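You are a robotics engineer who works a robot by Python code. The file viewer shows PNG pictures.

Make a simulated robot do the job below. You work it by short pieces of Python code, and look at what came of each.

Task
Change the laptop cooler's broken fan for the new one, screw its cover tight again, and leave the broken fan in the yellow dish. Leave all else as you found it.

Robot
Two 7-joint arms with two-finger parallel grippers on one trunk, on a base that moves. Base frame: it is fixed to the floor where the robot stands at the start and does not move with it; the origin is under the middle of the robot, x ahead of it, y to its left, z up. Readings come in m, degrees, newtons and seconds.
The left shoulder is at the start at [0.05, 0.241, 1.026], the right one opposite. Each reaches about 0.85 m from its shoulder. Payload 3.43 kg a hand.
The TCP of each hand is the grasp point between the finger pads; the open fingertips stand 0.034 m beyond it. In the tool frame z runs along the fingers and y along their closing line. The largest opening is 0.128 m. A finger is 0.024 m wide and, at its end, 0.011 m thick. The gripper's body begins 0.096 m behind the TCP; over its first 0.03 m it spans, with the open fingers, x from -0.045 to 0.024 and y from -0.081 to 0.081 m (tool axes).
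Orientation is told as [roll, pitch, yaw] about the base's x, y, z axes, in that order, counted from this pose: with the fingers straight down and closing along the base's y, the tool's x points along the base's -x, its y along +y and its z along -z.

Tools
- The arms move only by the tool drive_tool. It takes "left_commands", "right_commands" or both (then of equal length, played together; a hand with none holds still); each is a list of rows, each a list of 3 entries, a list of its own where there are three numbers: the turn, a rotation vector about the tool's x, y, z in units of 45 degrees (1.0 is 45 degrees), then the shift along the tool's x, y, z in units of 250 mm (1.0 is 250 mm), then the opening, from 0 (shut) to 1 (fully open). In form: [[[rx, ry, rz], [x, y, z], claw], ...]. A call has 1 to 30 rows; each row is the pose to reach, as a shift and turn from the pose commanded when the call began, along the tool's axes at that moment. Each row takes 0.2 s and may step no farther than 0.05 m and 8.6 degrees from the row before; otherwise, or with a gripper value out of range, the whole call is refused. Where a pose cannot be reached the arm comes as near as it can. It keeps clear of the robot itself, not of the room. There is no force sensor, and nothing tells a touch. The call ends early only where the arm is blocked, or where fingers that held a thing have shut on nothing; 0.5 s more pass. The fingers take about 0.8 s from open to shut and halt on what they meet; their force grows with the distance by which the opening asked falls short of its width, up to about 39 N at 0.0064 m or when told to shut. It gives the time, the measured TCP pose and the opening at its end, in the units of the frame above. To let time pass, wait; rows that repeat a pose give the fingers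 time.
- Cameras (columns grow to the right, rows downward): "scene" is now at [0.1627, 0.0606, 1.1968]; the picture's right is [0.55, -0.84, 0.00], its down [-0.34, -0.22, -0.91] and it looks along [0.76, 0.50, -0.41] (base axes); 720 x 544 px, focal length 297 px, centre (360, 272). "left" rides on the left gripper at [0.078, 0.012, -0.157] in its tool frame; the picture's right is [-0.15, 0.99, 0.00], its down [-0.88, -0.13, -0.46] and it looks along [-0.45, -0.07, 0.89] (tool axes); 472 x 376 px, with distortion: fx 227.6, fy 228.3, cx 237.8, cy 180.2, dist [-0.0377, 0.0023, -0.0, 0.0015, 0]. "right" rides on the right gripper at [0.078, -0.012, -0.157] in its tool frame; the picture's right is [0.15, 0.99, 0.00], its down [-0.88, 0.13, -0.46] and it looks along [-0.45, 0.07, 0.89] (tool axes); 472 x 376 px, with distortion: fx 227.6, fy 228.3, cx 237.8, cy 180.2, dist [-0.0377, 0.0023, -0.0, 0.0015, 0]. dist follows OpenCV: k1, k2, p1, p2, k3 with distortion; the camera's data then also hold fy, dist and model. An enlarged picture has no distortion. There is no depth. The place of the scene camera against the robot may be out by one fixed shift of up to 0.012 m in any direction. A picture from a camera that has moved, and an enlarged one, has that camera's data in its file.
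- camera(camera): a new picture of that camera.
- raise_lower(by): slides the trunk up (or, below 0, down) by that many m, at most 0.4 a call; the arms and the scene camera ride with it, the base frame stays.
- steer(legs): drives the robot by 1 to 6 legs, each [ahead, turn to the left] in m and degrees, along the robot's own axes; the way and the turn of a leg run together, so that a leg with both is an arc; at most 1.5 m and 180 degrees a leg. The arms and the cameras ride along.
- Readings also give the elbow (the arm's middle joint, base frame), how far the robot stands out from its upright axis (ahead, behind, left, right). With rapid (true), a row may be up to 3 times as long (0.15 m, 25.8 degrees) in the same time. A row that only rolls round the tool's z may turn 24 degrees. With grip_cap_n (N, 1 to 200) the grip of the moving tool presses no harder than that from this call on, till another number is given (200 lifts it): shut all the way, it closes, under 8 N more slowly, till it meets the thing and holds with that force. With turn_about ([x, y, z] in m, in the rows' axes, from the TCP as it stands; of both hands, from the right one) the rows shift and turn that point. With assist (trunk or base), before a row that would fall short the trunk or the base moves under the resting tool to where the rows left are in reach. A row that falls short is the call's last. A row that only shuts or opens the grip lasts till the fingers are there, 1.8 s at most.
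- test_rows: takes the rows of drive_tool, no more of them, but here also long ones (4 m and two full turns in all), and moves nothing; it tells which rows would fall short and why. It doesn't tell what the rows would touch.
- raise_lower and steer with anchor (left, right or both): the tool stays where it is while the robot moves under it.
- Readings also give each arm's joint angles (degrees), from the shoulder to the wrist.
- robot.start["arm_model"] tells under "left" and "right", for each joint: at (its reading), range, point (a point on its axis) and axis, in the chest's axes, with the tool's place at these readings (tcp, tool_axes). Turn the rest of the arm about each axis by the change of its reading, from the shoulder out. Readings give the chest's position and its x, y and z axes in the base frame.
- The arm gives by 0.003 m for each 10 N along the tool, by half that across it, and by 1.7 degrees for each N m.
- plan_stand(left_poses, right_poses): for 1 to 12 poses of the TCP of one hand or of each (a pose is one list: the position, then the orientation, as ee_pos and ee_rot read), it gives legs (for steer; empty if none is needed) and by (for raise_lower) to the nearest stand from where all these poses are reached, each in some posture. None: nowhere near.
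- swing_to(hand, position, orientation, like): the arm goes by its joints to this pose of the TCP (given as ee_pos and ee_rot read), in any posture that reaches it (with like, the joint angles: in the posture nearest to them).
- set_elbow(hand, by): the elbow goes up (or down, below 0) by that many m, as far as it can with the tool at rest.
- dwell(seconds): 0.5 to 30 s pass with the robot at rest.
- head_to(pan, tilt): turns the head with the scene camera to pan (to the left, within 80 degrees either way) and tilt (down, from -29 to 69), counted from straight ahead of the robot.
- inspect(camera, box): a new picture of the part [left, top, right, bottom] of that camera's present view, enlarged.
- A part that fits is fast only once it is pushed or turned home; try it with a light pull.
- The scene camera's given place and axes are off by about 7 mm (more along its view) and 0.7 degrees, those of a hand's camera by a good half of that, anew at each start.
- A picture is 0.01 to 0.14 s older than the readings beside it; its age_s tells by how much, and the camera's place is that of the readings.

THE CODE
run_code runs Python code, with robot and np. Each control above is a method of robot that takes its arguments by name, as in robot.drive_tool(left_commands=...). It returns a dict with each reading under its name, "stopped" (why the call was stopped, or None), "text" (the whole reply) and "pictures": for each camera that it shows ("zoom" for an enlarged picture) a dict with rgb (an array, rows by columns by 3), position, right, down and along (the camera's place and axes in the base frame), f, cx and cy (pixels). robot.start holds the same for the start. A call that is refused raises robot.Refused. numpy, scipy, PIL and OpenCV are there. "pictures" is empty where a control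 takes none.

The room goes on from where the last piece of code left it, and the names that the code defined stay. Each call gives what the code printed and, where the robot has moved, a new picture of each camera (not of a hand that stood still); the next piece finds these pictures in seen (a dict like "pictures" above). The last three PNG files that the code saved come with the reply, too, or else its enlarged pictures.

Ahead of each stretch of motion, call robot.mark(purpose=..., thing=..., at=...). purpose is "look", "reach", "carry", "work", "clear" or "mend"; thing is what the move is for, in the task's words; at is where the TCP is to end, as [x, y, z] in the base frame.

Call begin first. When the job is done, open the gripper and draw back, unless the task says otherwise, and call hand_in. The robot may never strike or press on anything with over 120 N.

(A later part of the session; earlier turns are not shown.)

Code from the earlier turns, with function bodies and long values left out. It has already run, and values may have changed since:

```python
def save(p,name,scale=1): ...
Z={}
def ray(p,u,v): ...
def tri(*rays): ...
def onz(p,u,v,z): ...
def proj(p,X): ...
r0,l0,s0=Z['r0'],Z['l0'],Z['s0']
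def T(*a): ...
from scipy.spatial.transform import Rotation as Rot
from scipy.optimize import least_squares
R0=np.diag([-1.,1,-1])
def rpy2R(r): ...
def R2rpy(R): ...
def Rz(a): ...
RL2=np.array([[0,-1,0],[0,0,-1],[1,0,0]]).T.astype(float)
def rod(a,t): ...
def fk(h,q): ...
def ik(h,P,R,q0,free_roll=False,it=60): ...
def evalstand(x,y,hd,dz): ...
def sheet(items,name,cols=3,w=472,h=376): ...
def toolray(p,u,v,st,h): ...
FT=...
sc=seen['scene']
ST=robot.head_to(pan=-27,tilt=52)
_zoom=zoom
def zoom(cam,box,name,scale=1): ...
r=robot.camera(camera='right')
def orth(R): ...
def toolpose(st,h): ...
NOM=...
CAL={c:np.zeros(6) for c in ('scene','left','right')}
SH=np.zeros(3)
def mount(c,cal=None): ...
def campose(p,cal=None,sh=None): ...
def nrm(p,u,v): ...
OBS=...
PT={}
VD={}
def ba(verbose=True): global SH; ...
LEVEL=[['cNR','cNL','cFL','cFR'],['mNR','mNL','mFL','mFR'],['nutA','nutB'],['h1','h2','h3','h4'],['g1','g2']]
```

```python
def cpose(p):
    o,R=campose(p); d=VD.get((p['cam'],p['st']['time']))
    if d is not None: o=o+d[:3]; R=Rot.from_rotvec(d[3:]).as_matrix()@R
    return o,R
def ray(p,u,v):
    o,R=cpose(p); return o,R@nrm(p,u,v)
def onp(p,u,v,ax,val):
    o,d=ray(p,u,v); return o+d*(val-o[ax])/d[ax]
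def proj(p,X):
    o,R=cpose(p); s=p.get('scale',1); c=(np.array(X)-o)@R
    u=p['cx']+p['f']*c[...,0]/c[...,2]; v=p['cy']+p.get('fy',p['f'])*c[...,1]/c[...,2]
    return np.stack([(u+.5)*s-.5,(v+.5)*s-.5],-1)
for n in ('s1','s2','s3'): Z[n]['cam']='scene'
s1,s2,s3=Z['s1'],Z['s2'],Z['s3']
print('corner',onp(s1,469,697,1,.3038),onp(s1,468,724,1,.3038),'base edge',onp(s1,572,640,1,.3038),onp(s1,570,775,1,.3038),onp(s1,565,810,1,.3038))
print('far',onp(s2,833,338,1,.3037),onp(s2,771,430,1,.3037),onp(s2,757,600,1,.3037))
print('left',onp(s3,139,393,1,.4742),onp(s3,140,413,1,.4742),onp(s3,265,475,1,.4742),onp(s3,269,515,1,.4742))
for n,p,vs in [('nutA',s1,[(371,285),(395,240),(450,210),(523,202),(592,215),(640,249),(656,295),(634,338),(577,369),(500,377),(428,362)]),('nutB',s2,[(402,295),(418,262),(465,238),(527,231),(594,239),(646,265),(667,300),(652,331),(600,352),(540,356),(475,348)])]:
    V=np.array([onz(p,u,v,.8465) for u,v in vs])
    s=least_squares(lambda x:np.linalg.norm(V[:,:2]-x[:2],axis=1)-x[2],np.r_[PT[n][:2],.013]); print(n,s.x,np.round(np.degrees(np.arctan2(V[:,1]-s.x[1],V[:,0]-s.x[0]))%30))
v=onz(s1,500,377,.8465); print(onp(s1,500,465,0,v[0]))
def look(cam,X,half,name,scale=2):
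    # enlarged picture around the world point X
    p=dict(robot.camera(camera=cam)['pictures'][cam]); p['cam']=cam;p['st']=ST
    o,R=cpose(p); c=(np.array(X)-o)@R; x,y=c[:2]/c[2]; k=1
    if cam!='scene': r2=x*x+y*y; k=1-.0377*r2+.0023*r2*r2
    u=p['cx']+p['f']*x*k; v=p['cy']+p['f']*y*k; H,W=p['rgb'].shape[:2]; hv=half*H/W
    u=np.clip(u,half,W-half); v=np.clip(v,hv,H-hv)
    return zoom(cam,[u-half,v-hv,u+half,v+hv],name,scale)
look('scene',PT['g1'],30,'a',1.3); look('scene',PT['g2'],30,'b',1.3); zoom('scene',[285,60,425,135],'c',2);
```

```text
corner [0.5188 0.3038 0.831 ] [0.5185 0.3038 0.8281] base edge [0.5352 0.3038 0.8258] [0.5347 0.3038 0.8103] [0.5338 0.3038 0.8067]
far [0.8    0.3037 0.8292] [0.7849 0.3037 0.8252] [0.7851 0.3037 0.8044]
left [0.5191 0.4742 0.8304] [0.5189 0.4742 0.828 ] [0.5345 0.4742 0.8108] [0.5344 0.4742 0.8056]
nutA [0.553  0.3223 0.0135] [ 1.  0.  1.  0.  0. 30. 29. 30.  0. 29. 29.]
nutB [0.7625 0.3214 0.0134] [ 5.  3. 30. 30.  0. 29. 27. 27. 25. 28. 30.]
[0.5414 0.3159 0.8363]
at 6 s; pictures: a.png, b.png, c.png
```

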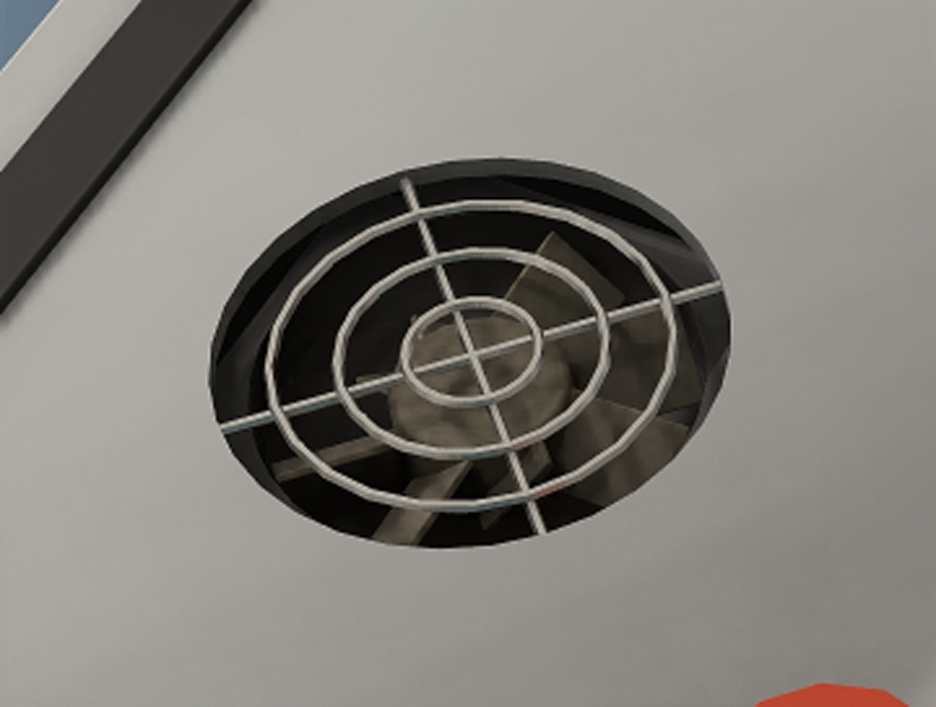

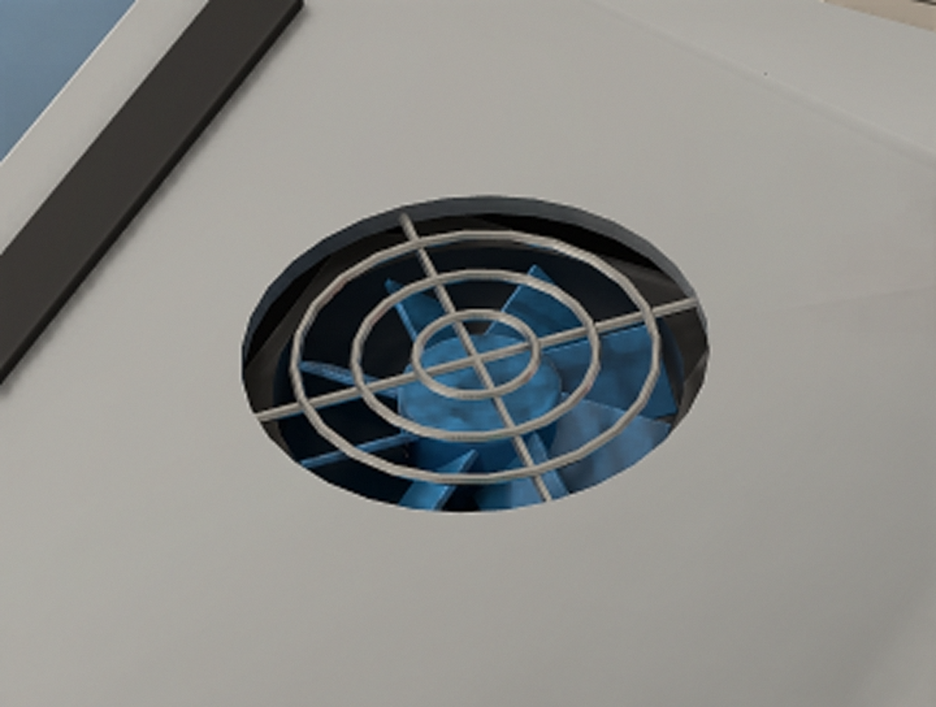

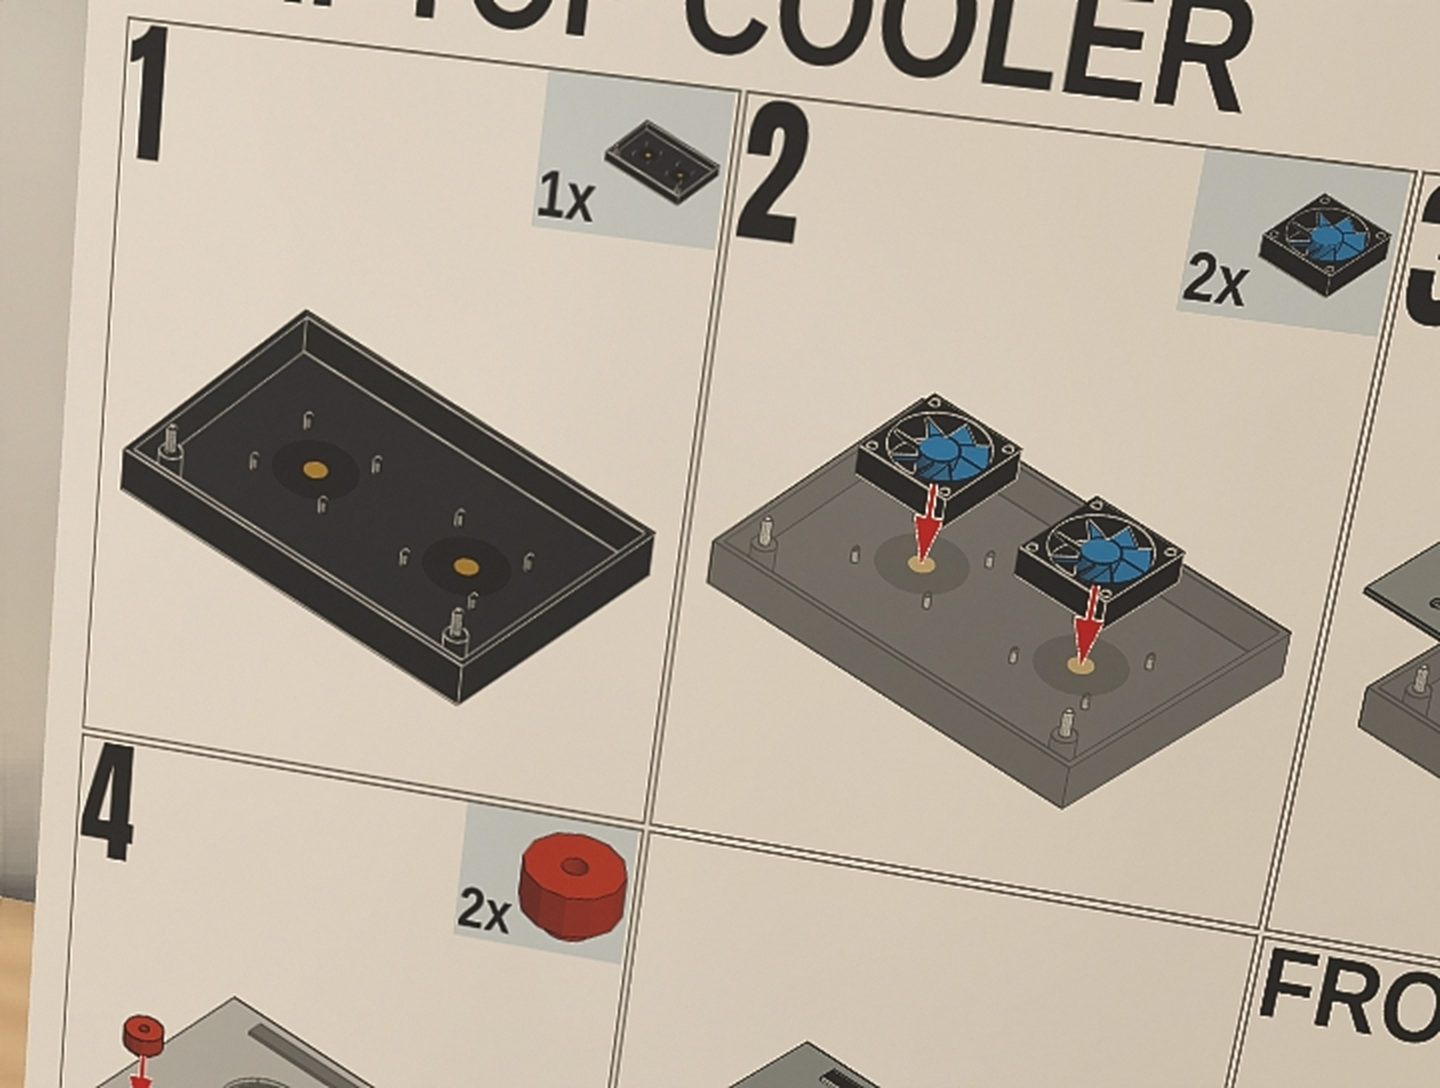

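```python
CMD={h:[*toolpose(ST,h),0.128] for h in ('left','right')}
for h in CMD: CMD[h][1]=rpy2R([0,0,49.98])
def down(yaw): return Rz(yaw)@R0
def torows(h,path):
    P0,R0_,_=CMD[h]; rows=[]; prev=np.zeros(3)
    for P,R,g in path:
        rv=Rot.from_matrix(R0_.T@R).as_rotvec(); n=np.linalg.norm(rv)
        if n>1e-9:
            c=[rv+k*2*np.pi*rv/n for k in (-1,0,1)]; rv=min(c,key=lambda v:np.linalg.norm(v-prev))
        prev=rv
        rows.append([[float(x) for x in np.degrees(rv)/45],[float(x) for x in R0_.T@(np.array(P)-P0)/0.25],float(np.clip(g/0.128,0,1))])
    return rows
def ease(t,a=0.25):
    v=1/(1-a)
    return v*t*t/(2*a) if t<a else (1-v*(1-t)**2/(2*a) if t>1-a else v*(t-a/2))
def bez(C,t):
    C=[np.array(c,float) for c in C]
    while len(C)>1: C=[(1-t)*a+t*b for a,b in zip(C[:-1],C[1:])]
    return C[0]
def curve(start,ctrl,R1=None,g1=None,n=None,dyaw=None,rspan=(0,1),gspan=(0,1),step=0.035):
    P0,Ra,g0=start; C=[P0]+list(ctrl); ts=np.linspace(0,1,200); pts=np.array([bez(C,t) for t in ts])
    s=np.r_[0,np.cumsum(np.linalg.norm(np.diff(pts,axis=0),axis=1))]+ts*1e-9
    rv=np.array([0,0,np.radians(dyaw)]) if dyaw is not None else (Rot.from_matrix(R1@Ra.T).as_rotvec() if R1 is not None else np.zeros(3))
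    g1=g0 if g1 is None else g1
    if n is None: n=max(1,int(np.ceil(max(s[-1]/step,np.degrees(np.linalg.norm(rv))/(rspan[1]-rspan[0])/6.3))))
    out=[]
    for i in range(1,n+1):
        e=ease(i/n); P=bez(C,np.interp(e*s[-1],s,ts))
        a=np.clip((e-rspan[0])/(rspan[1]-rspan[0]),0,1); b=np.clip((e-gspan[0])/(gspan[1]-gspan[0]),0,1)
        out.append([P,Rot.from_rotvec(rv*a).as_matrix()@Ra,g0+(g1-g0)*b])
    return out
LOG=[]
def status():
    for h in ('left','right'):
        P,R=toolpose(ST,h)
        print(h,'at',P,R2rpy(R).round(2),'err mm',((P-CMD[h][0])*1000).round(1),'deg',np.degrees(Rot.from_matrix(R@CMD[h][1].T).as_rotvec()).round(2),'open',ST[h+'_opening'],'q',ST[h+'_joint angles'])
    print('t',ST['time'],'chest',ST['chest position'],'stopped',ST['stopped'])
def go(left=None,right=None,test=False,quiet=False):
    global ST
    pa={h:list(p) for h,p in (('left',left),('right',right)) if p}
    n=max(len(p) for p in pa.values())
    for p in pa.values(): p+= [p[-1]]*(n-len(p))
    kw={h+'_commands':torows(h,p) for h,p in pa.items()}
    if test: print(n,robot.test_rows(**kw)['text']); return
    ST=robot.drive_tool(**kw)
    for h,p in pa.items(): CMD[h]=[np.array(p[-1][0],float),p[-1][1].copy(),p[-1][2]]
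    LOG.append(({h:[np.copy(x) for x in CMD[h]] for h in CMD},{k:v for k,v in ST.items() if k!='pictures'}))
    if ST['stopped']: print('STOPPED',ST['text'])
    if not quiet: status()
    return ST['stopped']
pl=curve(CMD['left'],[[0.2,0.55,1.0],[0.33,0.39,0.84],[0.47,0.39,0.8300]],RL2,0.016,rspan=(0,.88),n=18)
pr=curve(CMD['right'],[[0.55,0.325,1.05],[0.5532,0.3226,0.90]],down(-45),0.042,n=18)
go(pl,pr,test=True)
pr2=pr[2::3]+[[np.array([0.5532,0.3226,0.868]),down(-45+a),0.03] for a in range(0,331,22)]
go(right=pr2,test=True)
```

```text
18 every row is in reach
22 every row is in reach
at 6 s; pictures: scene
```

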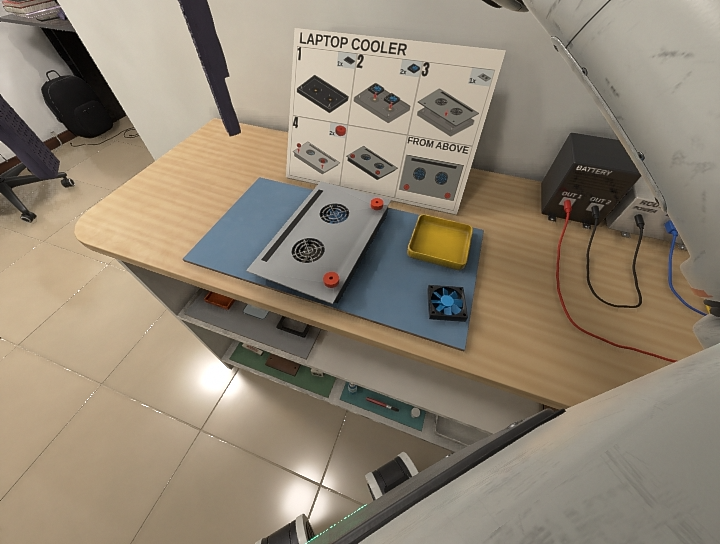

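```python
a=dict(robot.start['pictures']['scene'],cam='scene',st=robot.start); b=dict(seen['scene'],cam='scene',st=ST)
print('card',T((a,502.5,192),(b,506,49)),T((a,356.5,180.5),(b,295,28)),T((s0,1241,417),(Z['s4'],1070,338)),T((s0,535,243),(Z['s4'],455,207)))
pl=curve(CMD['left'],[[0.2,0.55,1.0],[0.33,0.39,0.84],[0.47,0.39,0.8300]],RL2,0.016,rspan=(0,.88),gspan=(0.1,.7),n=18)
pr=curve(CMD['right'],[[0.55,0.325,1.05],[0.5532,0.3226,0.90]],down(-45),0.042,gspan=(0.1,.8),n=18)
robot.mark(purpose='reach',thing='cover edge (left hand) and near thumb nut (right hand)',at=[0.5532,0.3226,0.90])
go(pl,pr)
```

```text
card (array([1.0022, 0.1748, 1.0614]), array([0.0006, 0.0006])) (array([0.9723, 0.5968, 1.0593]), array([0.0003, 0.0003])) (array([0.8469, 0.1624, 0.802 ]), array([0., 0.])) (array([0.8173, 0.5832, 0.7985]), array([0.0001, 0.0001]))
left at [0.4698 0.3896 0.8309] [-90.03  -0.06  90.06] err mm [-0.2 -0.4  0.9] deg [ 0.06 -0.03  0.06] open 0.0161 q [-13.7, 2.9, -19.2, 109.8, 78.5, -31.3, 11.3]
right at [0.5525 0.324  0.9004] [  0.02   0.15 -44.98] err mm [-0.7  1.4  0.4] deg [0.12 0.09 0.02] open 0.0421 q [106.1, 34.8, -107.8, 106.4, 100.5, -78.2, 163.4]
t 10.3 chest [0.1703, 0.0787, 1.1257] stopped None
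at 10 s; pictures: scene, right, left
```

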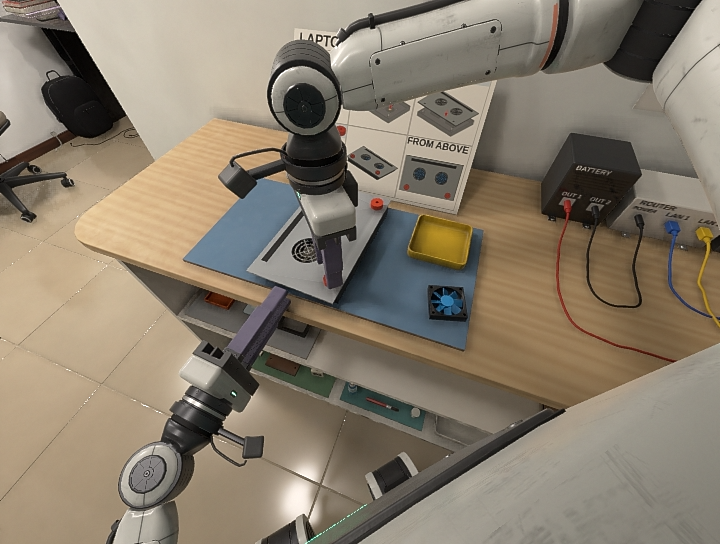

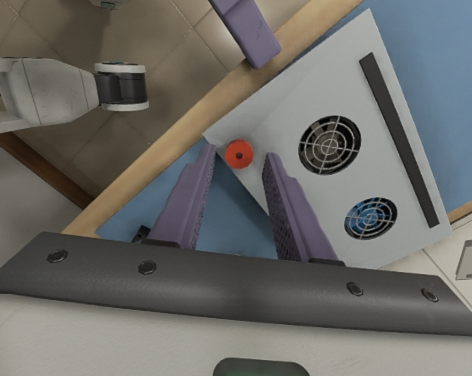

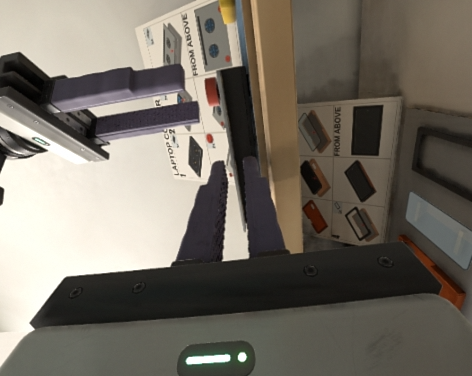

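```python
zoom('right',[195,120,285,192],'r2',2.5)
zoom('right',[190,0,472,250],'r2w',3)
zoom('left',[130,50,330,245],'l2',3);
```

```text
at 10 s; pictures: r2.png, r2w.png, l2.png
```

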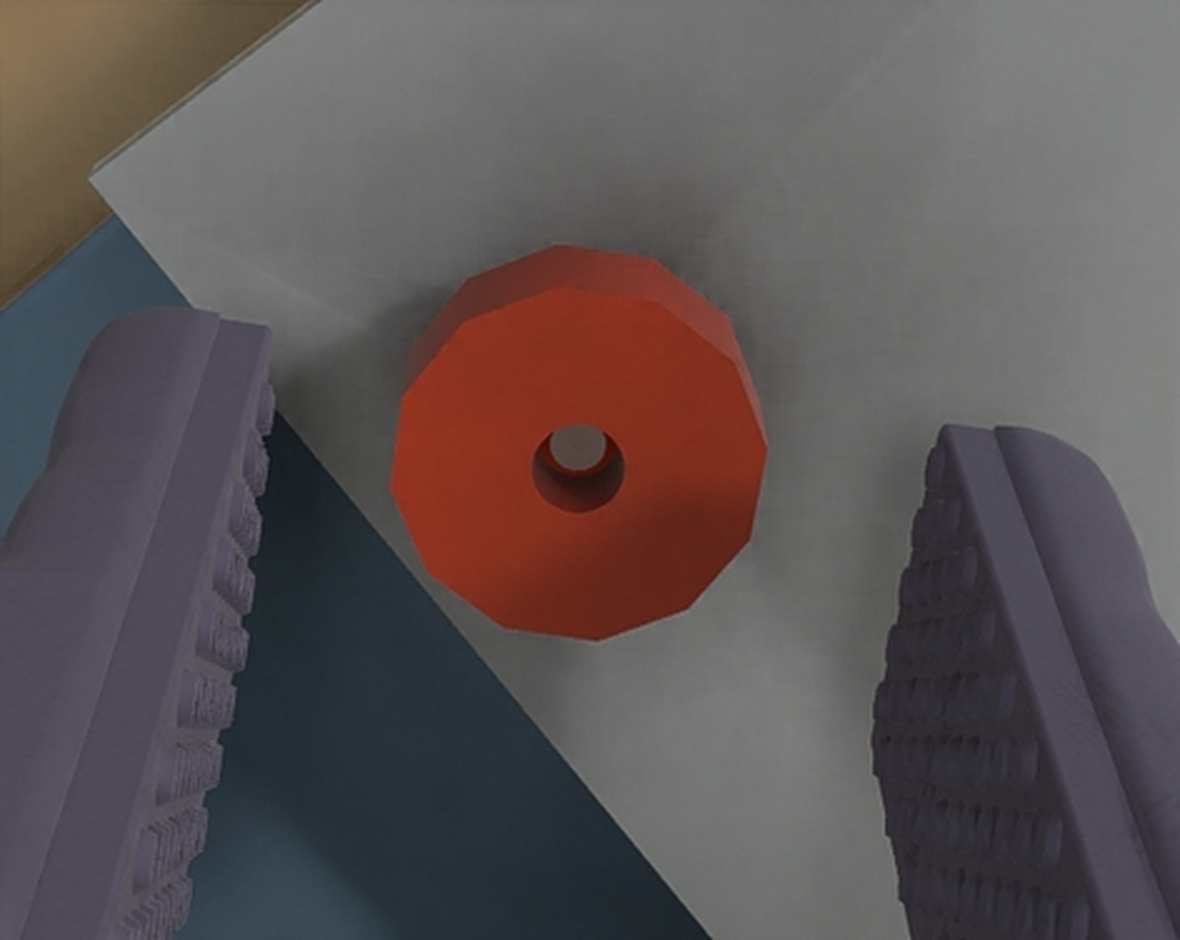

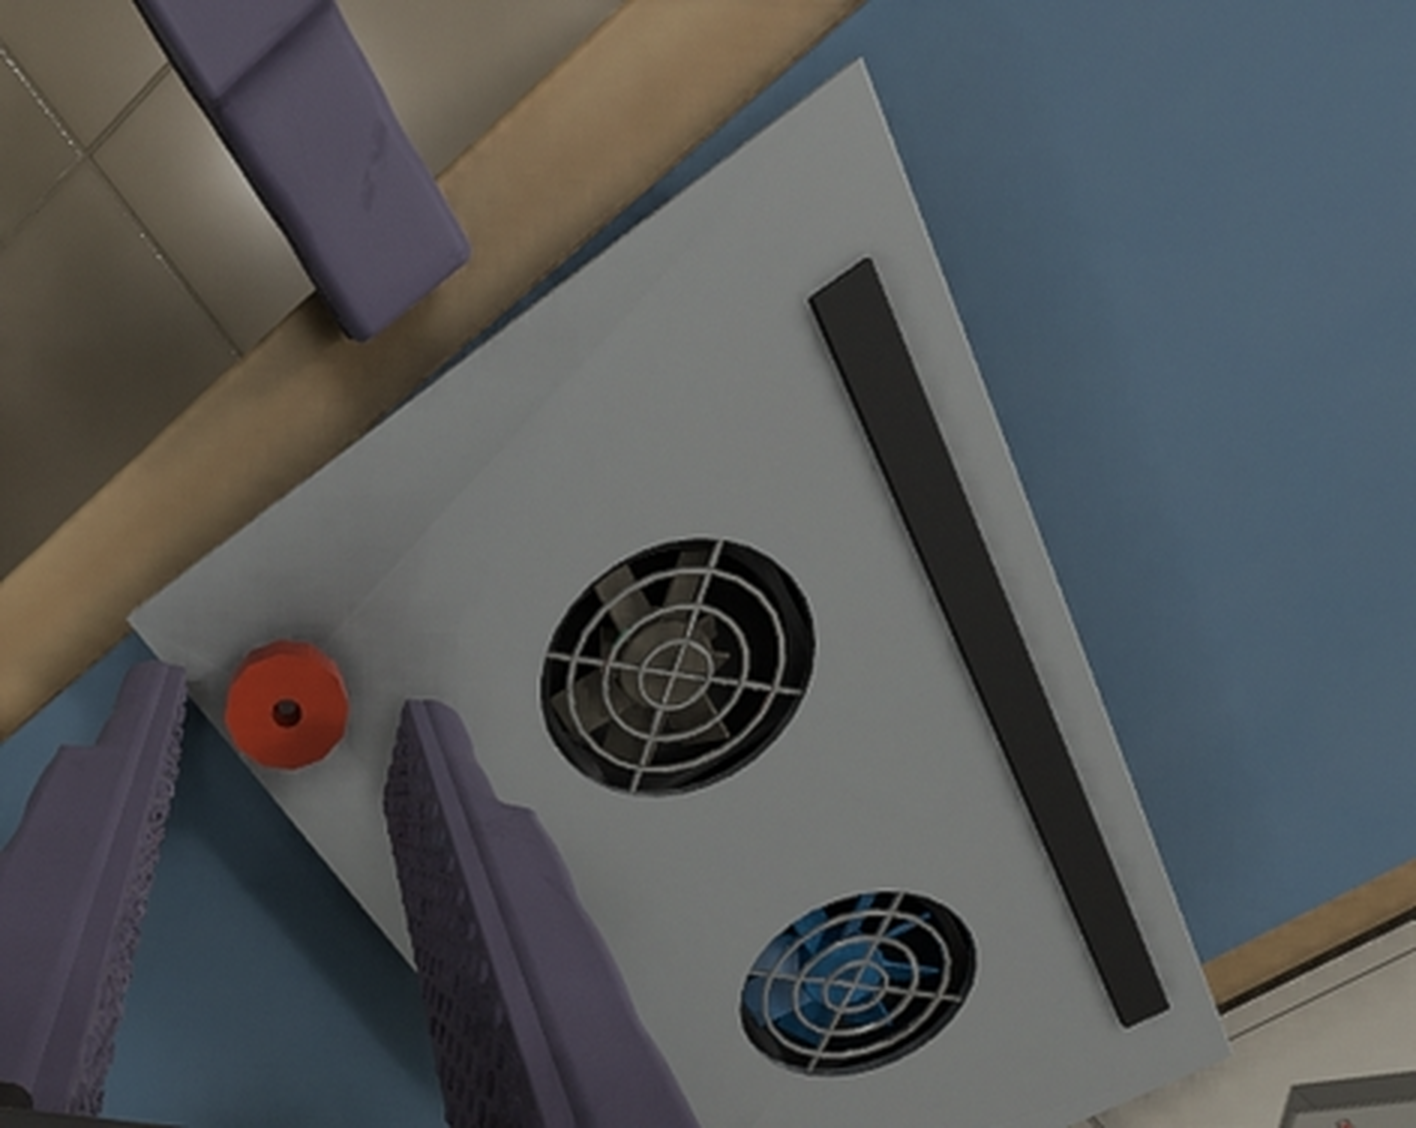

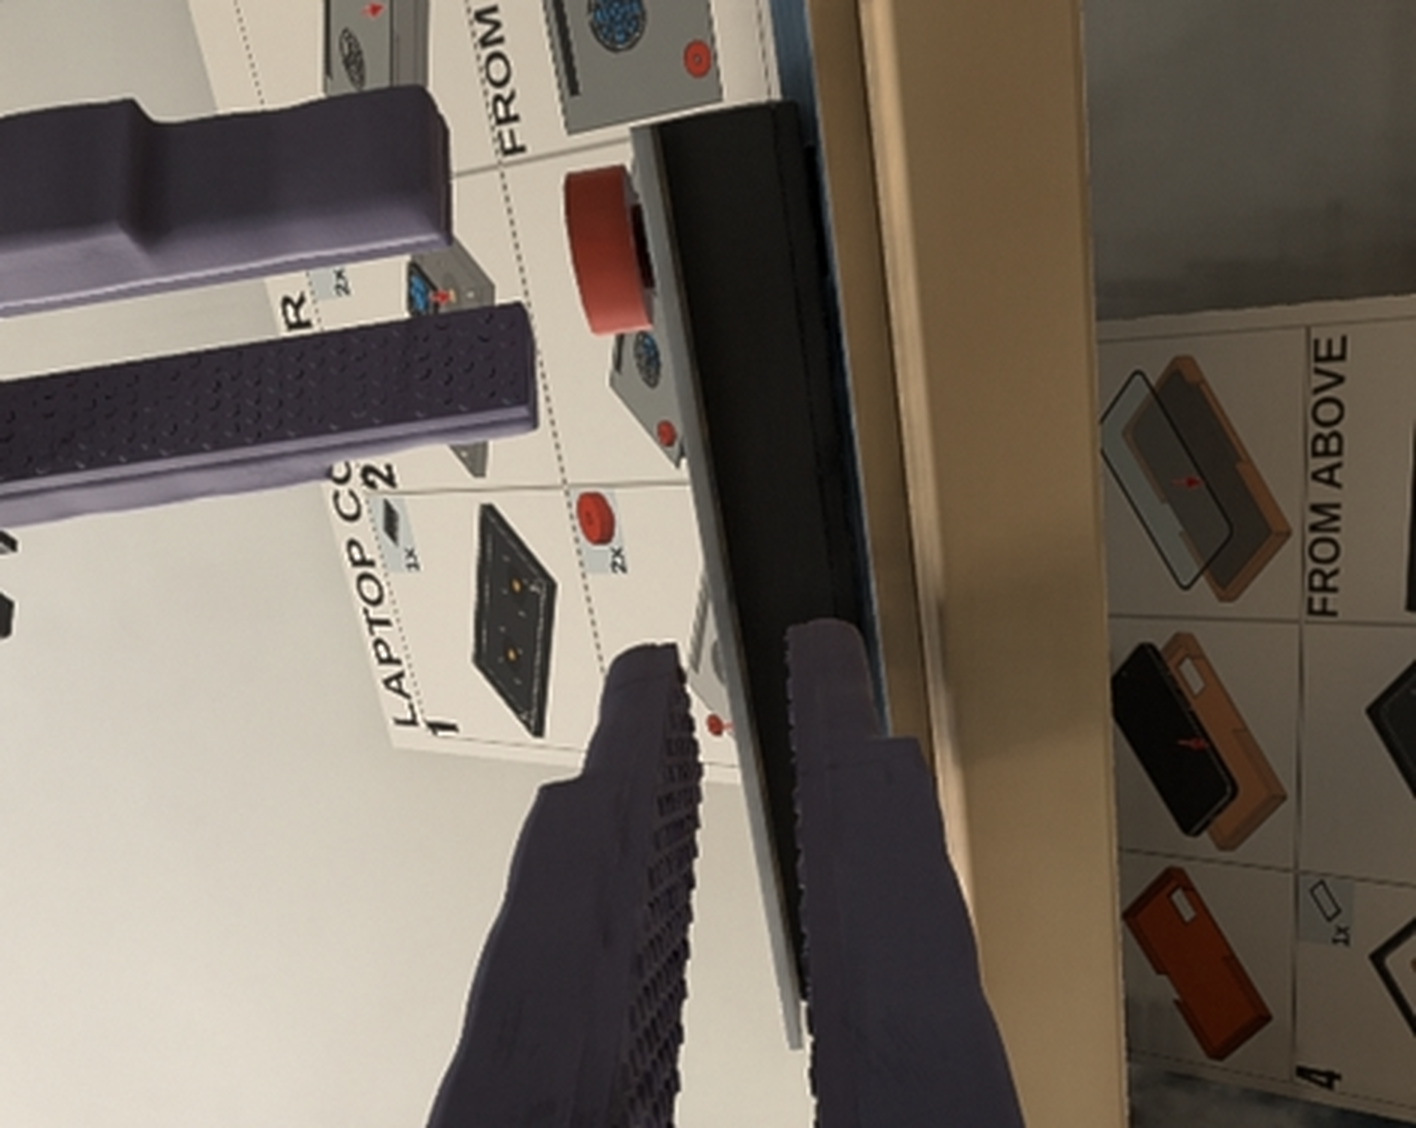

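```python
OBS['r2']=dict(nutA=(578.5,468),cNR=(89,179))
OBS['r2w']=dict(cNL=(864,61),cFL=(1231,1054),g1=(677,675),g2=(856,986))
OBS['l2']=dict(cNR=(632,128),cNL=(790,1049),nutA=(578,253))
for v in ('r2','r2w','l2'):
    for k in OBS[v]: print(v,k,OBS[v][k],proj(Z[v],PT[k]).round(1))
def tray(p,u,v):
    t,Rm=mount(p['cam']); return t,Rm@nrm(p,u,v)
def tz(p,u,v,z):
    o,d=tray(p,u,v); return o+d*(z-o[2])/d[2]
print(tz(Z['r2'],270,327,.034),tz(Z['r2'],944,424,.034),tz(Z['l2'],678,644,.034),tz(Z['l2'],787,627,.034))
FT0={h:list(FT[h]) for h in FT}
FT0['right']+=[('r2',270,327,(.012,-.021)),('r2',944,424,(.012,.021))]
FT0['left']+=[('l2',678,644,(.012,-.008)),('l2',787,627,(.012,.008))]
FT={h:[(n,u,v,(xy[0],xy[1]+np.sign(xy[1])*0.0001)) for n,u,v,xy in FT0[h]] for h in FT0}
ba()
for h,n in (('right','r2'),('left','l2')):
    o,R=cpose(Z[n]); t,Rm=mount(h); Rt=R@Rm.T; print(h,'tool by vision',o-Rt@t,R2rpy(Rt))
```

```text
r2 nutA (578.5, 468) [571.9 456.8]
r2 cNR (89, 179) [ 92.7 172.9]
r2w cNL (864, 61) [856.1  60.6]
r2w cFL (1231, 1054) [1226.1 1048. ]
r2w g1 (677, 675) [670.3 671. ]
r2w g2 (856, 986) [851.7 983.9]
l2 cNR (632, 128) [656. 108.]
l2 cNL (790, 1049) [ 811.7 1050.3]
l2 nutA (578, 253) [596.9 244. ]
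[ 0.0117 -0.0218  0.034 ] [0.0117 0.0217 0.034 ] [ 0.0114 -0.0087  0.034 ] [0.0117 0.0086 0.034 ]
r0 [0.3 1.8 0.1 1.1 0.4 0.7 0.3 0.3 0.7 0.2] [-0.0122  0.2678  0.1223]
l0 [0.9 1.1 1.1 0.7] [ 0.086   0.0882 -0.1429]
s0 [0.6 0.4 0.2 0.2 0.5 1.  0.6 0.9 0.1 0.5 0.7 0.4 0.8 1.2 1.  0.6] [ 0.034   0.2287 -0.4095]
r1 [0.3 0.7 0.7 0.4 0.9 0.4 0.6 0.5 0.4 0.4 1.4 1.1] [-0.0854  0.1211  0.4975]
s4 [0.8 0.4 0.2 0.7 1.4 0.1 1.  0.7 0.7 1.2 0.8 0.6 0.4 1.2 0.6 0.5 0.9] [ 0.1684 -0.1629  0.4245]
l1 [2.5 1.8 0.5 0.5] [ 0.3569 -0.2768  0.2921]
r2 [0.7 1. ] [-0.1523 -0.0033 -0.1976]
r2w [0.9 0.6 1.1 0.9] [-0.1523 -0.0033 -0.1976]
l2 [1.9 1.  1.5] [-0.3955 -0.2627 -0.5864]
rf_a0 [0.5 0.1 0.2] rf_a0 [0.6 0.1 0.2] rf_b0 [-0.8 -0.4  0.2] rf_b0 [-1.1  0.7  0.3] r2 [ 1.5 -0.2  0.1] r2 [-1.5 -0.6  0.1] lf_a0 [0.6 0.  0.2] lf_a0 [ 1.2 -0.   0.3] lf_b0 [-1.1 -0.3  0.3] lf_b0 [-0.9  0.8  0.3] l2 [ 1.1 -0.8 -0. ] l2 [-1.2  0.   0. ] 
{'scene': array([ 0.0062, -0.0033,  0.0044, -0.0163, -0.0014,  0.0006]), 'left': array([0.0083, 0.0019, 0.0005, 0.0018, 0.0045, 0.0005]), 'right': array([-0.0032, -0.0004,  0.0101, -0.005 ,  0.0004, -0.0016])} [ 0.0018 -0.0005  0.0015]
cFL [0.7979 0.4736 0.8336] [1.1 0.7 0.6]
cFR [0.7981 0.3043 0.8336] [1.  0.7 0.6]
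cNL [0.5193 0.4744 0.8334] [0.5 0.4 0.5]
cNR [0.5187 0.3044 0.8336] [0.4 0.4 0.5]
g1 [0.6031 0.3971 0.8336] [0.6 0.4 0.6]
g2 [0.713  0.3971 0.8337] [0.9 0.5 0.7]
h1 [0.5895 0.1022 0.8218] [0.7 0.5 0.8]
h2 [0.5734 0.1494 0.8218] [0.7 0.5 0.7]
h3 [0.6209 0.1652 0.8218] [0.7 0.5 0.7]
h4 [0.6368 0.1177 0.8218] [0.8 0.5 0.7]
hub [0.6051 0.1336 0.8207] [0.8 0.5 0.9]
mFL [0.7856 0.6407 0.8059] [1.7 1.6 0.9]
mFR [0.8162 0.1022 0.8059] [1.4 0.9 0.9]
mNL [0.5076 0.6248 0.806 ] [0.8 1.1 0.9]
mNR [0.5381 0.0865 0.8059] [0.8 0.5 0.9]
nutA [0.5531 0.3233 0.8493] [0.5 0.4 0.5]
nutB [0.7629 0.3228 0.8493] [1.  0.6 0.6]
right tool by vision [0.5523 0.324  0.9002] [  0.0224   0.1556 -44.9698]
left tool by vision [0.4694 0.3894 0.8302] [-90.0076  -0.0188  90.0689]
at 10 s; pictures: none, as the robot has not moved
```

```python
FT={h:[(n,u,v,(xy[0]*0.985,xy[1]+np.sign(xy[1])*0.0006)) for n,u,v,xy in FT0[h]] for h in FT0}
del OBS['l2']['nutA']
ba()
for h,n in (('right','r2'),('left','l2')):
    o,R=cpose(Z[n]); t,Rm=mount(h); Rt=R@Rm.T; print(h,'tool by vision',o-Rt@t,R2rpy(Rt))
print('nut in tool',[tz(Z['r2'],578.5,468,z) for z in (.049,.051,.053)])
zoom('left',[200,140,279,203],'l2z',2.5); zoom('left',[180,55,259,118],'l2n',2.5);
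```

```text
r0 [0.2 1.5 0.  1.1 0.4 0.6 0.3 0.3 0.7 0.2] [0.0158 0.1382 0.0799]
l0 [1.  1.2 1.  0.8] [ 0.0844  0.0849 -0.1194]
s0 [0.7 0.4 0.4 0.2 0.5 1.  0.6 0.9 0.1 0.5 0.7 0.4 0.8 1.2 0.9 0.6] [ 0.0359  0.2143 -0.3822]
r1 [0.3 0.8 0.8 0.4 0.9 0.4 0.6 0.5 0.4 0.4 1.3 1.1] [-0.2103  0.2079  0.436 ]
s4 [0.7 0.4 0.4 0.7 1.3 0.1 1.  0.7 0.7 1.2 0.8 0.6 0.4 1.2 0.6 0.5 0.9] [ 0.1557 -0.1558  0.4003]
l1 [2.2 1.5 0.5 0.4] [ 0.335  -0.177   0.2631]
r2 [0.3 0.7] [-0.1052 -0.0581 -0.3229]
r2w [0.6 0.6 1.2 0.9] [-0.1052 -0.0581 -0.3229]
l2 [0.6 0.8] [-0.3113 -0.2544 -0.3548]
rf_a0 [0.1 0.3 0.1] rf_a0 [ 0.3 -0.6  0. ] rf_b0 [-0.5 -0.1  0.2] rf_b0 [-0.6  0.3  0.2] r2 [ 0.6 -0.   0.1] r2 [-0.7 -0.2  0.1] lf_a0 [0.5 0.2 0.2] lf_a0 [ 0.8 -0.6  0.3] lf_b0 [-0.8 -0.1  0.2] lf_b0 [-0.6  0.3  0.2] l2 [ 0.3 -0.5 -0. ] l2 [-0.2  0.1  0. ] 
{'scene': array([ 0.0064, -0.0034,  0.0039, -0.0162, -0.0018,  0.0002]), 'left': array([ 0.0084,  0.0019, -0.0006,  0.0031,  0.0048, -0.    ]), 'right': array([-0.0028, -0.0004,  0.0092, -0.0052,  0.0003, -0.0022])} [ 0.0017 -0.0005  0.0018]
cFL [0.798  0.4739 0.8339] [1.1 0.7 0.6]
cFR [0.7983 0.3044 0.8339] [1.  0.7 0.6]
cNL [0.5191 0.4745 0.8338] [0.5 0.4 0.5]
cNR [0.5186 0.3043 0.8339] [0.4 0.4 0.5]
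g1 [0.603  0.3972 0.834 ] [0.6 0.4 0.6]
g2 [0.7131 0.3972 0.834 ] [0.9 0.5 0.7]
h1 [0.5896 0.102  0.8222] [0.8 0.5 0.8]
h2 [0.5734 0.1493 0.8222] [0.7 0.5 0.7]
h3 [0.6209 0.1651 0.8222] [0.7 0.5 0.7]
h4 [0.6369 0.1176 0.8222] [0.8 0.5 0.8]
hub [0.6052 0.1334 0.8211] [0.8 0.5 0.9]
mFL [0.7856 0.6411 0.8062] [1.7 1.6 0.9]
mFR [0.8165 0.1021 0.8063] [1.4 0.9 0.9]
mNL [0.5073 0.625  0.8063] [0.8 1.1 0.9]
mNR [0.5382 0.0863 0.8062] [0.8 0.5 0.9]
nutA [0.553  0.3233 0.8497] [0.5 0.4 0.6]
nutB [0.763  0.3229 0.8497] [1.  0.6 0.6]
right tool by vision [0.5523 0.324  0.9001] [  0.0118   0.151  -44.965 ]
left tool by vision [0.4695 0.3894 0.8305] [-90.0192  -0.0322  90.057 ]
nut in tool [array([-0.0006, -0.    ,  0.049 ]), array([-0.0013,  0.0001,  0.051 ]), array([-0.0021,  0.0002,  0.053 ])]
at 10 s; pictures: l2z.png, l2n.png
```

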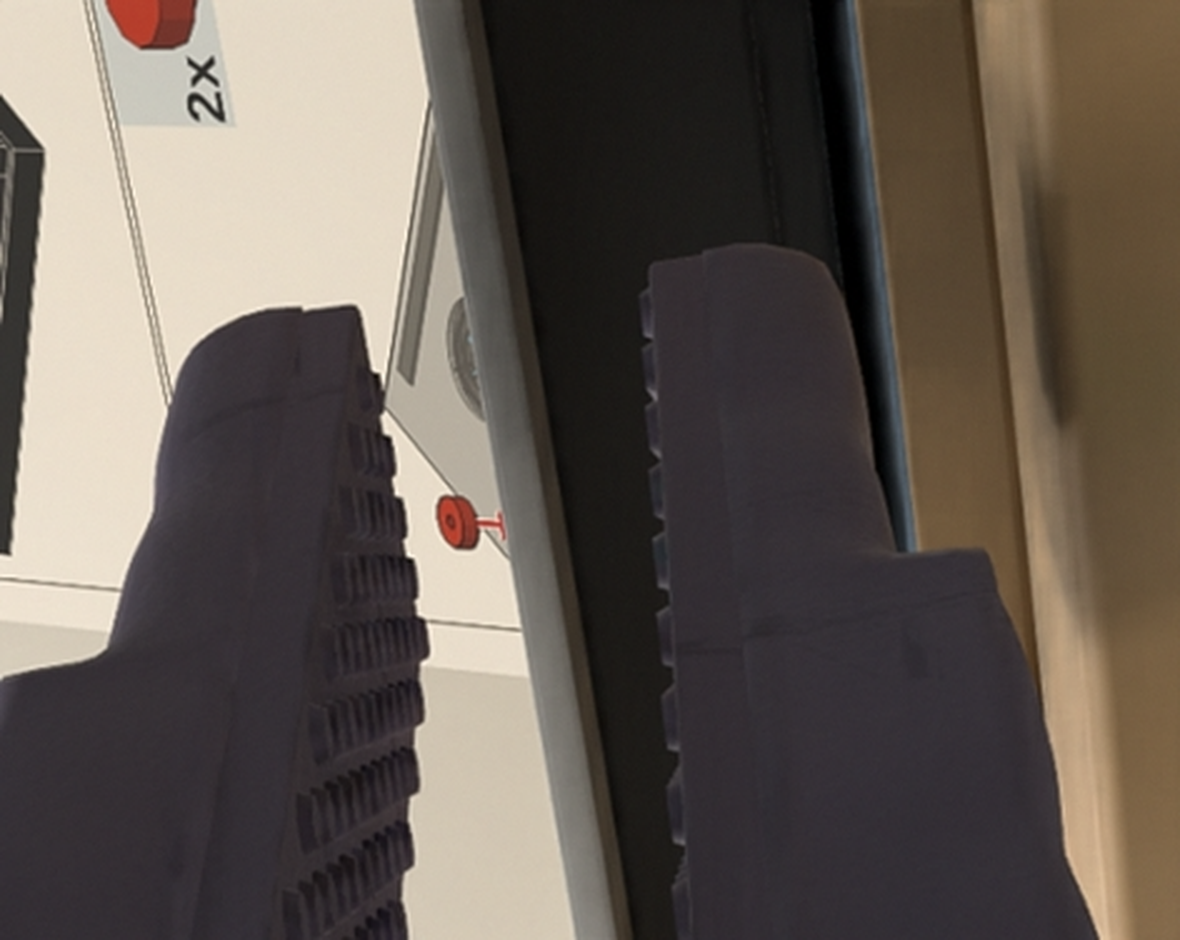

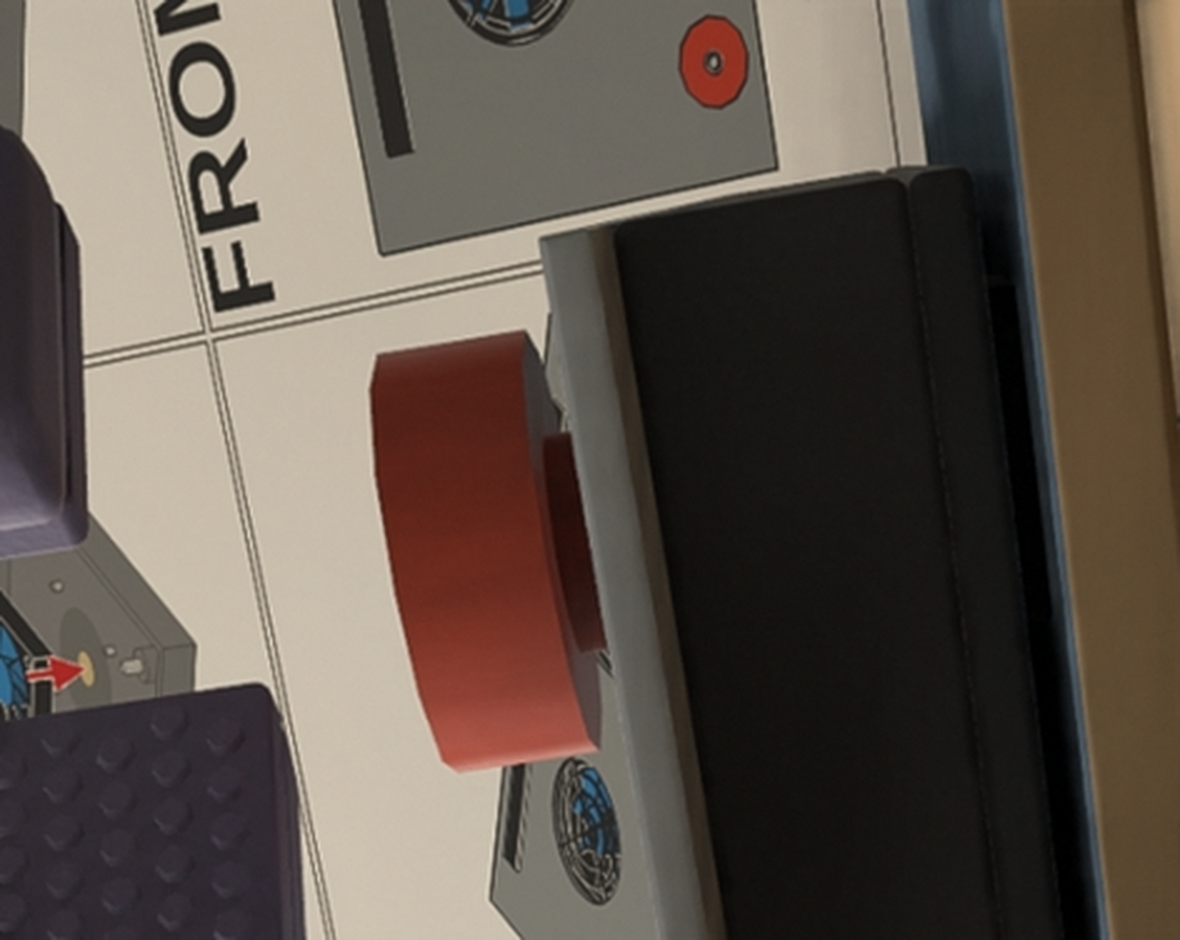

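```python
p=Z['l2z']
print('tips',tz(p,359,305,.034),tz(p,650,262,.034),tz(p,830,270,.03),tz(p,990,550,.006))
print('edge',tz(p,483,400,.0494),tz(p,522,400,.0494),tz(p,535,700,.0494),tz(p,574,700,.0494))
p=Z['l2n']; print(onp(p,540,238,0,.5187),onp(p,588,230,0,.5187),onp(p,615,230,0,.5337),onp(p,970,175,0,.5337),onp(p,393,570,0,.540),onp(p,555,550,0,.540),onp(p,376,354,0,.553),onp(p,458,773,0,.553),onp(p,560,433,0,.553),onp(p,595,652,0,.553))
```

```text
tips [ 0.0117 -0.0089  0.034 ] [0.0118 0.009  0.034 ] [0.0113 0.0195 0.03  ] [0.0036 0.0256 0.006 ]
edge [-0.0023 -0.0037  0.0494] [-0.0026 -0.0012  0.0494] [-0.0252 -0.0037  0.0494] [-0.0256 -0.001   0.0494]
[0.5187 0.3044 0.8342] [0.5187 0.3044 0.8315] [0.5337 0.3047 0.8309] [0.5337 0.3049 0.8095] [0.54   0.3221 0.849 ] [0.54   0.3224 0.8385] [0.553  0.3099 0.8492] [0.553  0.3369 0.8492] [0.553  0.3164 0.838 ] [0.553  0.3304 0.8382]
at 10 s; pictures: none, as the robot has not moved
```

```python
LG=np.array([0.4993,0.390,0.8324]); NA=np.array([0.5539,0.3219,0.871])
pl=curve(CMD['left'],[[0.48,0.39,0.8324],LG],n=4); pl+=[[LG,RL2,0.016],[LG,RL2,0.0]]
pr=curve(CMD['right'],[NA+[0,0,.015],NA],n=4); pr+=[[NA,down(-45),0.042],[NA,down(-45),0.0]]
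robot.mark(purpose='reach',thing='cover edge (left hand) and near thumb nut (right hand)',at=list(NA))
go(pl,pr)
zoom('right',[195,140,285,212],'r3',2); zoom('left',[180,55,259,118],'l3n',2); zoom('left',[200,140,279,203],'l3z',2);
```

```text
left at [0.4995 0.3913 0.8333] [-89.9   -0.03  89.94] err mm [0.2 1.3 0.9] deg [ 0.03  0.1  -0.06] open 0.0024 q [-7.7, 4.3, -24.5, 105.9, 75.7, -26.1, 16.5]
right at [0.5537 0.3231 0.8714] [  0.12   0.14 -44.95] err mm [-0.2  1.2  0.4] deg [0.19 0.01 0.05] open 0.0256 q [103.3, 34.7, -109.7, 106.6, 97.2, -75.3, 164.0]
t 12.7 chest [0.1703, 0.0788, 1.1254] stopped None
at 13 s; pictures: scene, right, left, r3.png, l3n.png, l3z.png
```

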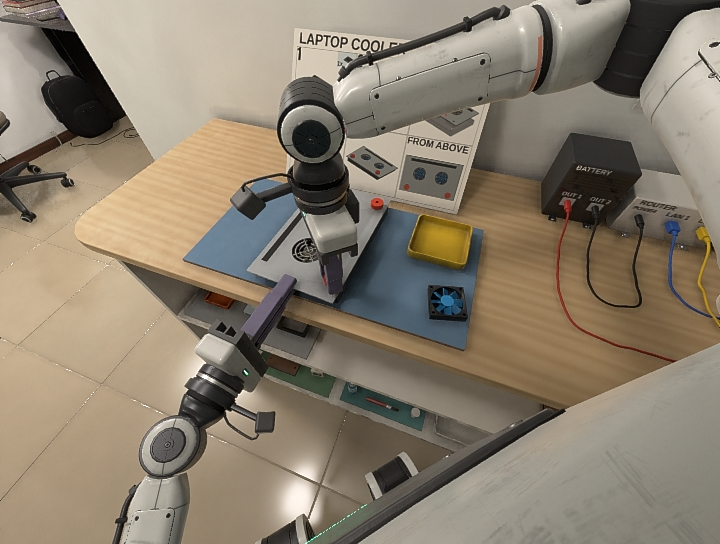

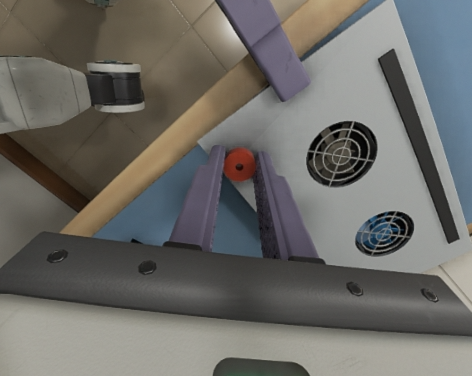

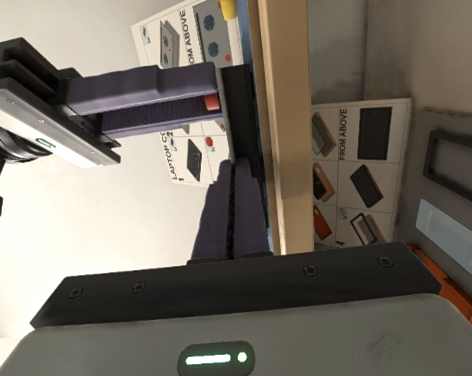

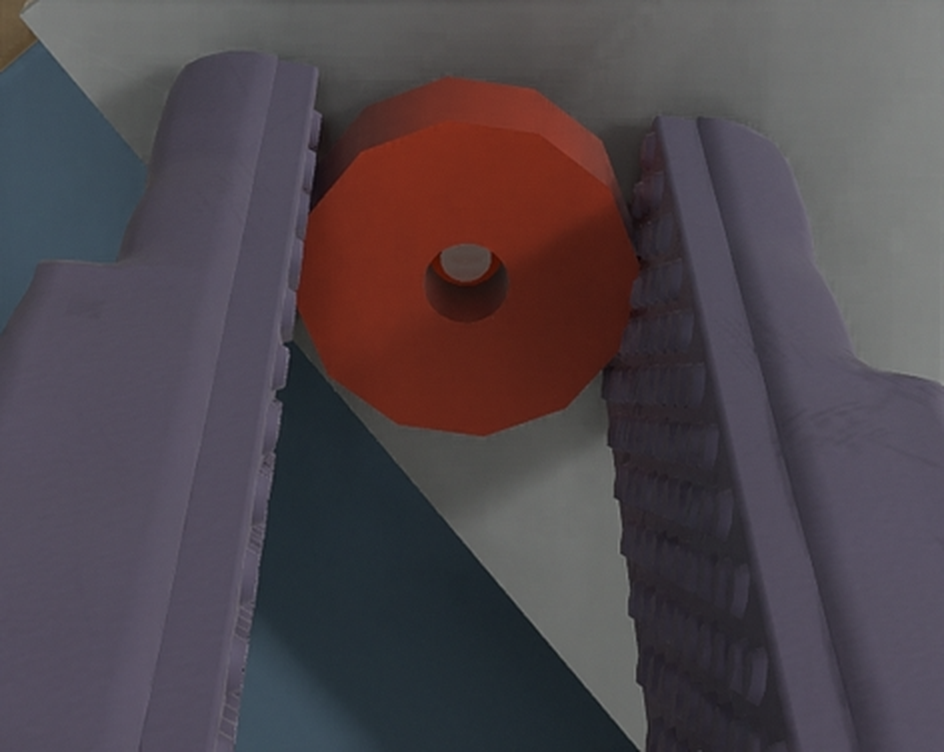

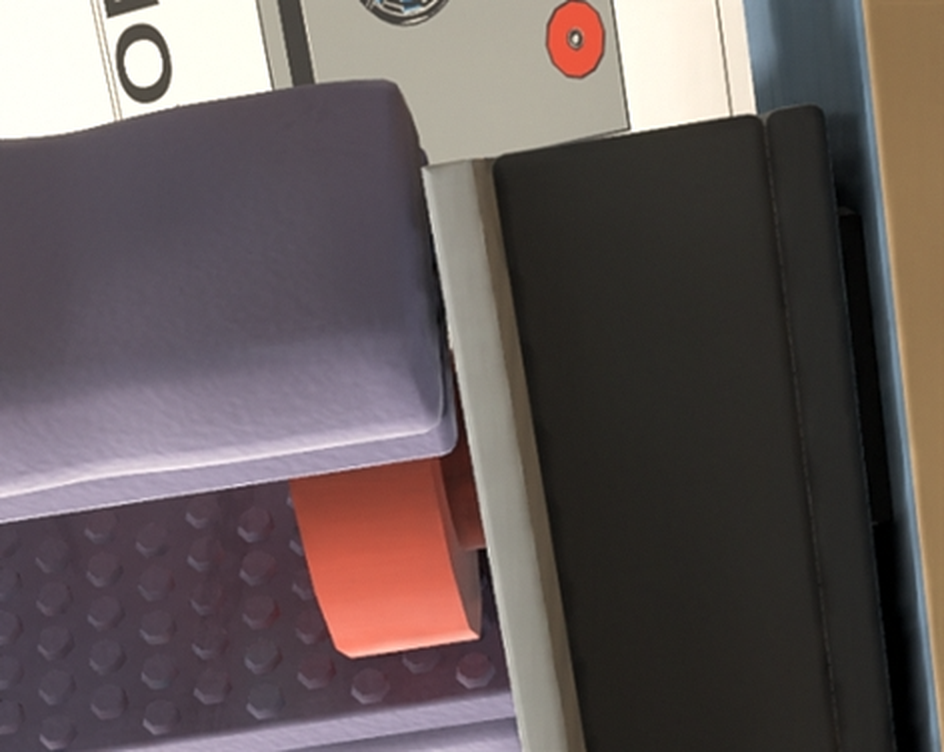

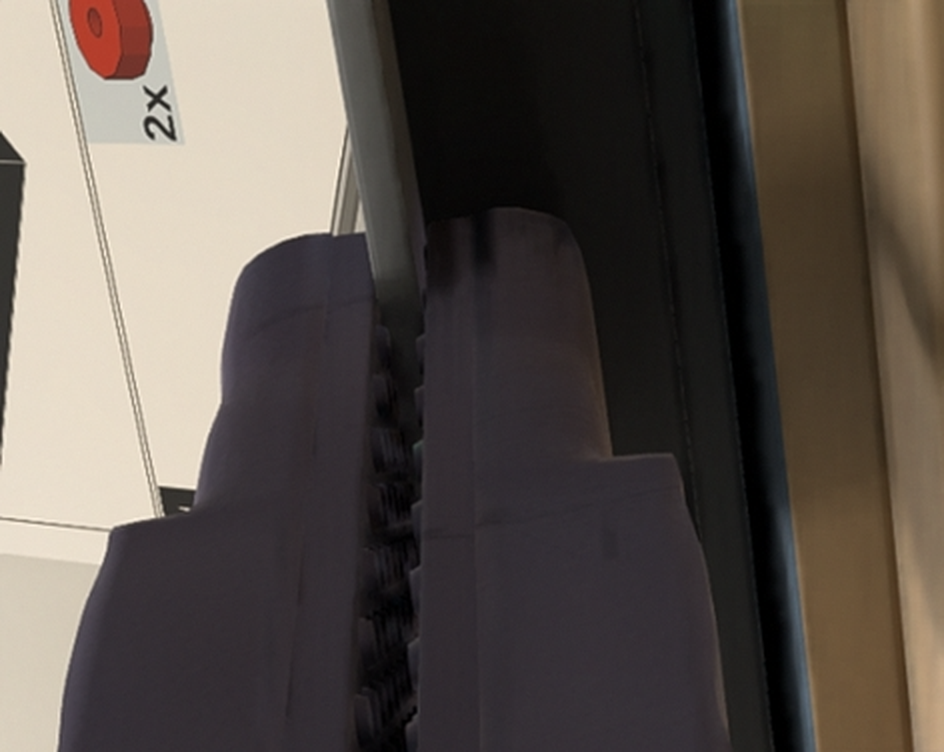

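```python
print('nut in tool',tz(Z['r3'],467,282.5,.0215))
zoom('scene',[235,175,405,305],'sref',2)
def twist(start,deg,dz=0,g=None,step=22):
    P,R,g0=start; n=int(np.ceil(abs(deg)/step)); g=g0 if g is None else g
    return [[P+[0,0,dz*i/n],Rz(deg*i/n)@R,g] for i in range(1,n+1)]
robot.mark(purpose='work',thing='near thumb nut (unscrew)',at=list(NA+[0,0,.0012]))
go(right=twist(CMD['right'],330,0.0012))
zoom('right',[195,140,285,212],'r4',2); zoom('left',[180,55,259,118],'l4n',2);
```

```text
nut in tool [0.0004 0.0001 0.0215]
left at [0.4997 0.3917 0.8342] [-90.01  -0.08  89.95] err mm [0.4 1.7 1.8] deg [ 0.08 -0.01 -0.05] open 0.0024 q [-7.6, 4.3, -24.6, 105.6, 76.3, -25.9, 15.8]
right at [0.5529 0.3229 0.8728] [ -0.     0.19 -74.48] err mm [-1.   1.   0.6] deg [0.18 0.05 0.52] open 0.0256 q [96.0, 36.3, -100.7, 106.6, 92.6, -81.6, -165.9]
t 16.2 chest [0.1699, 0.0796, 1.1274] stopped None
at 16 s; pictures: scene, right, sref.png, r4.png, l4n.png
```

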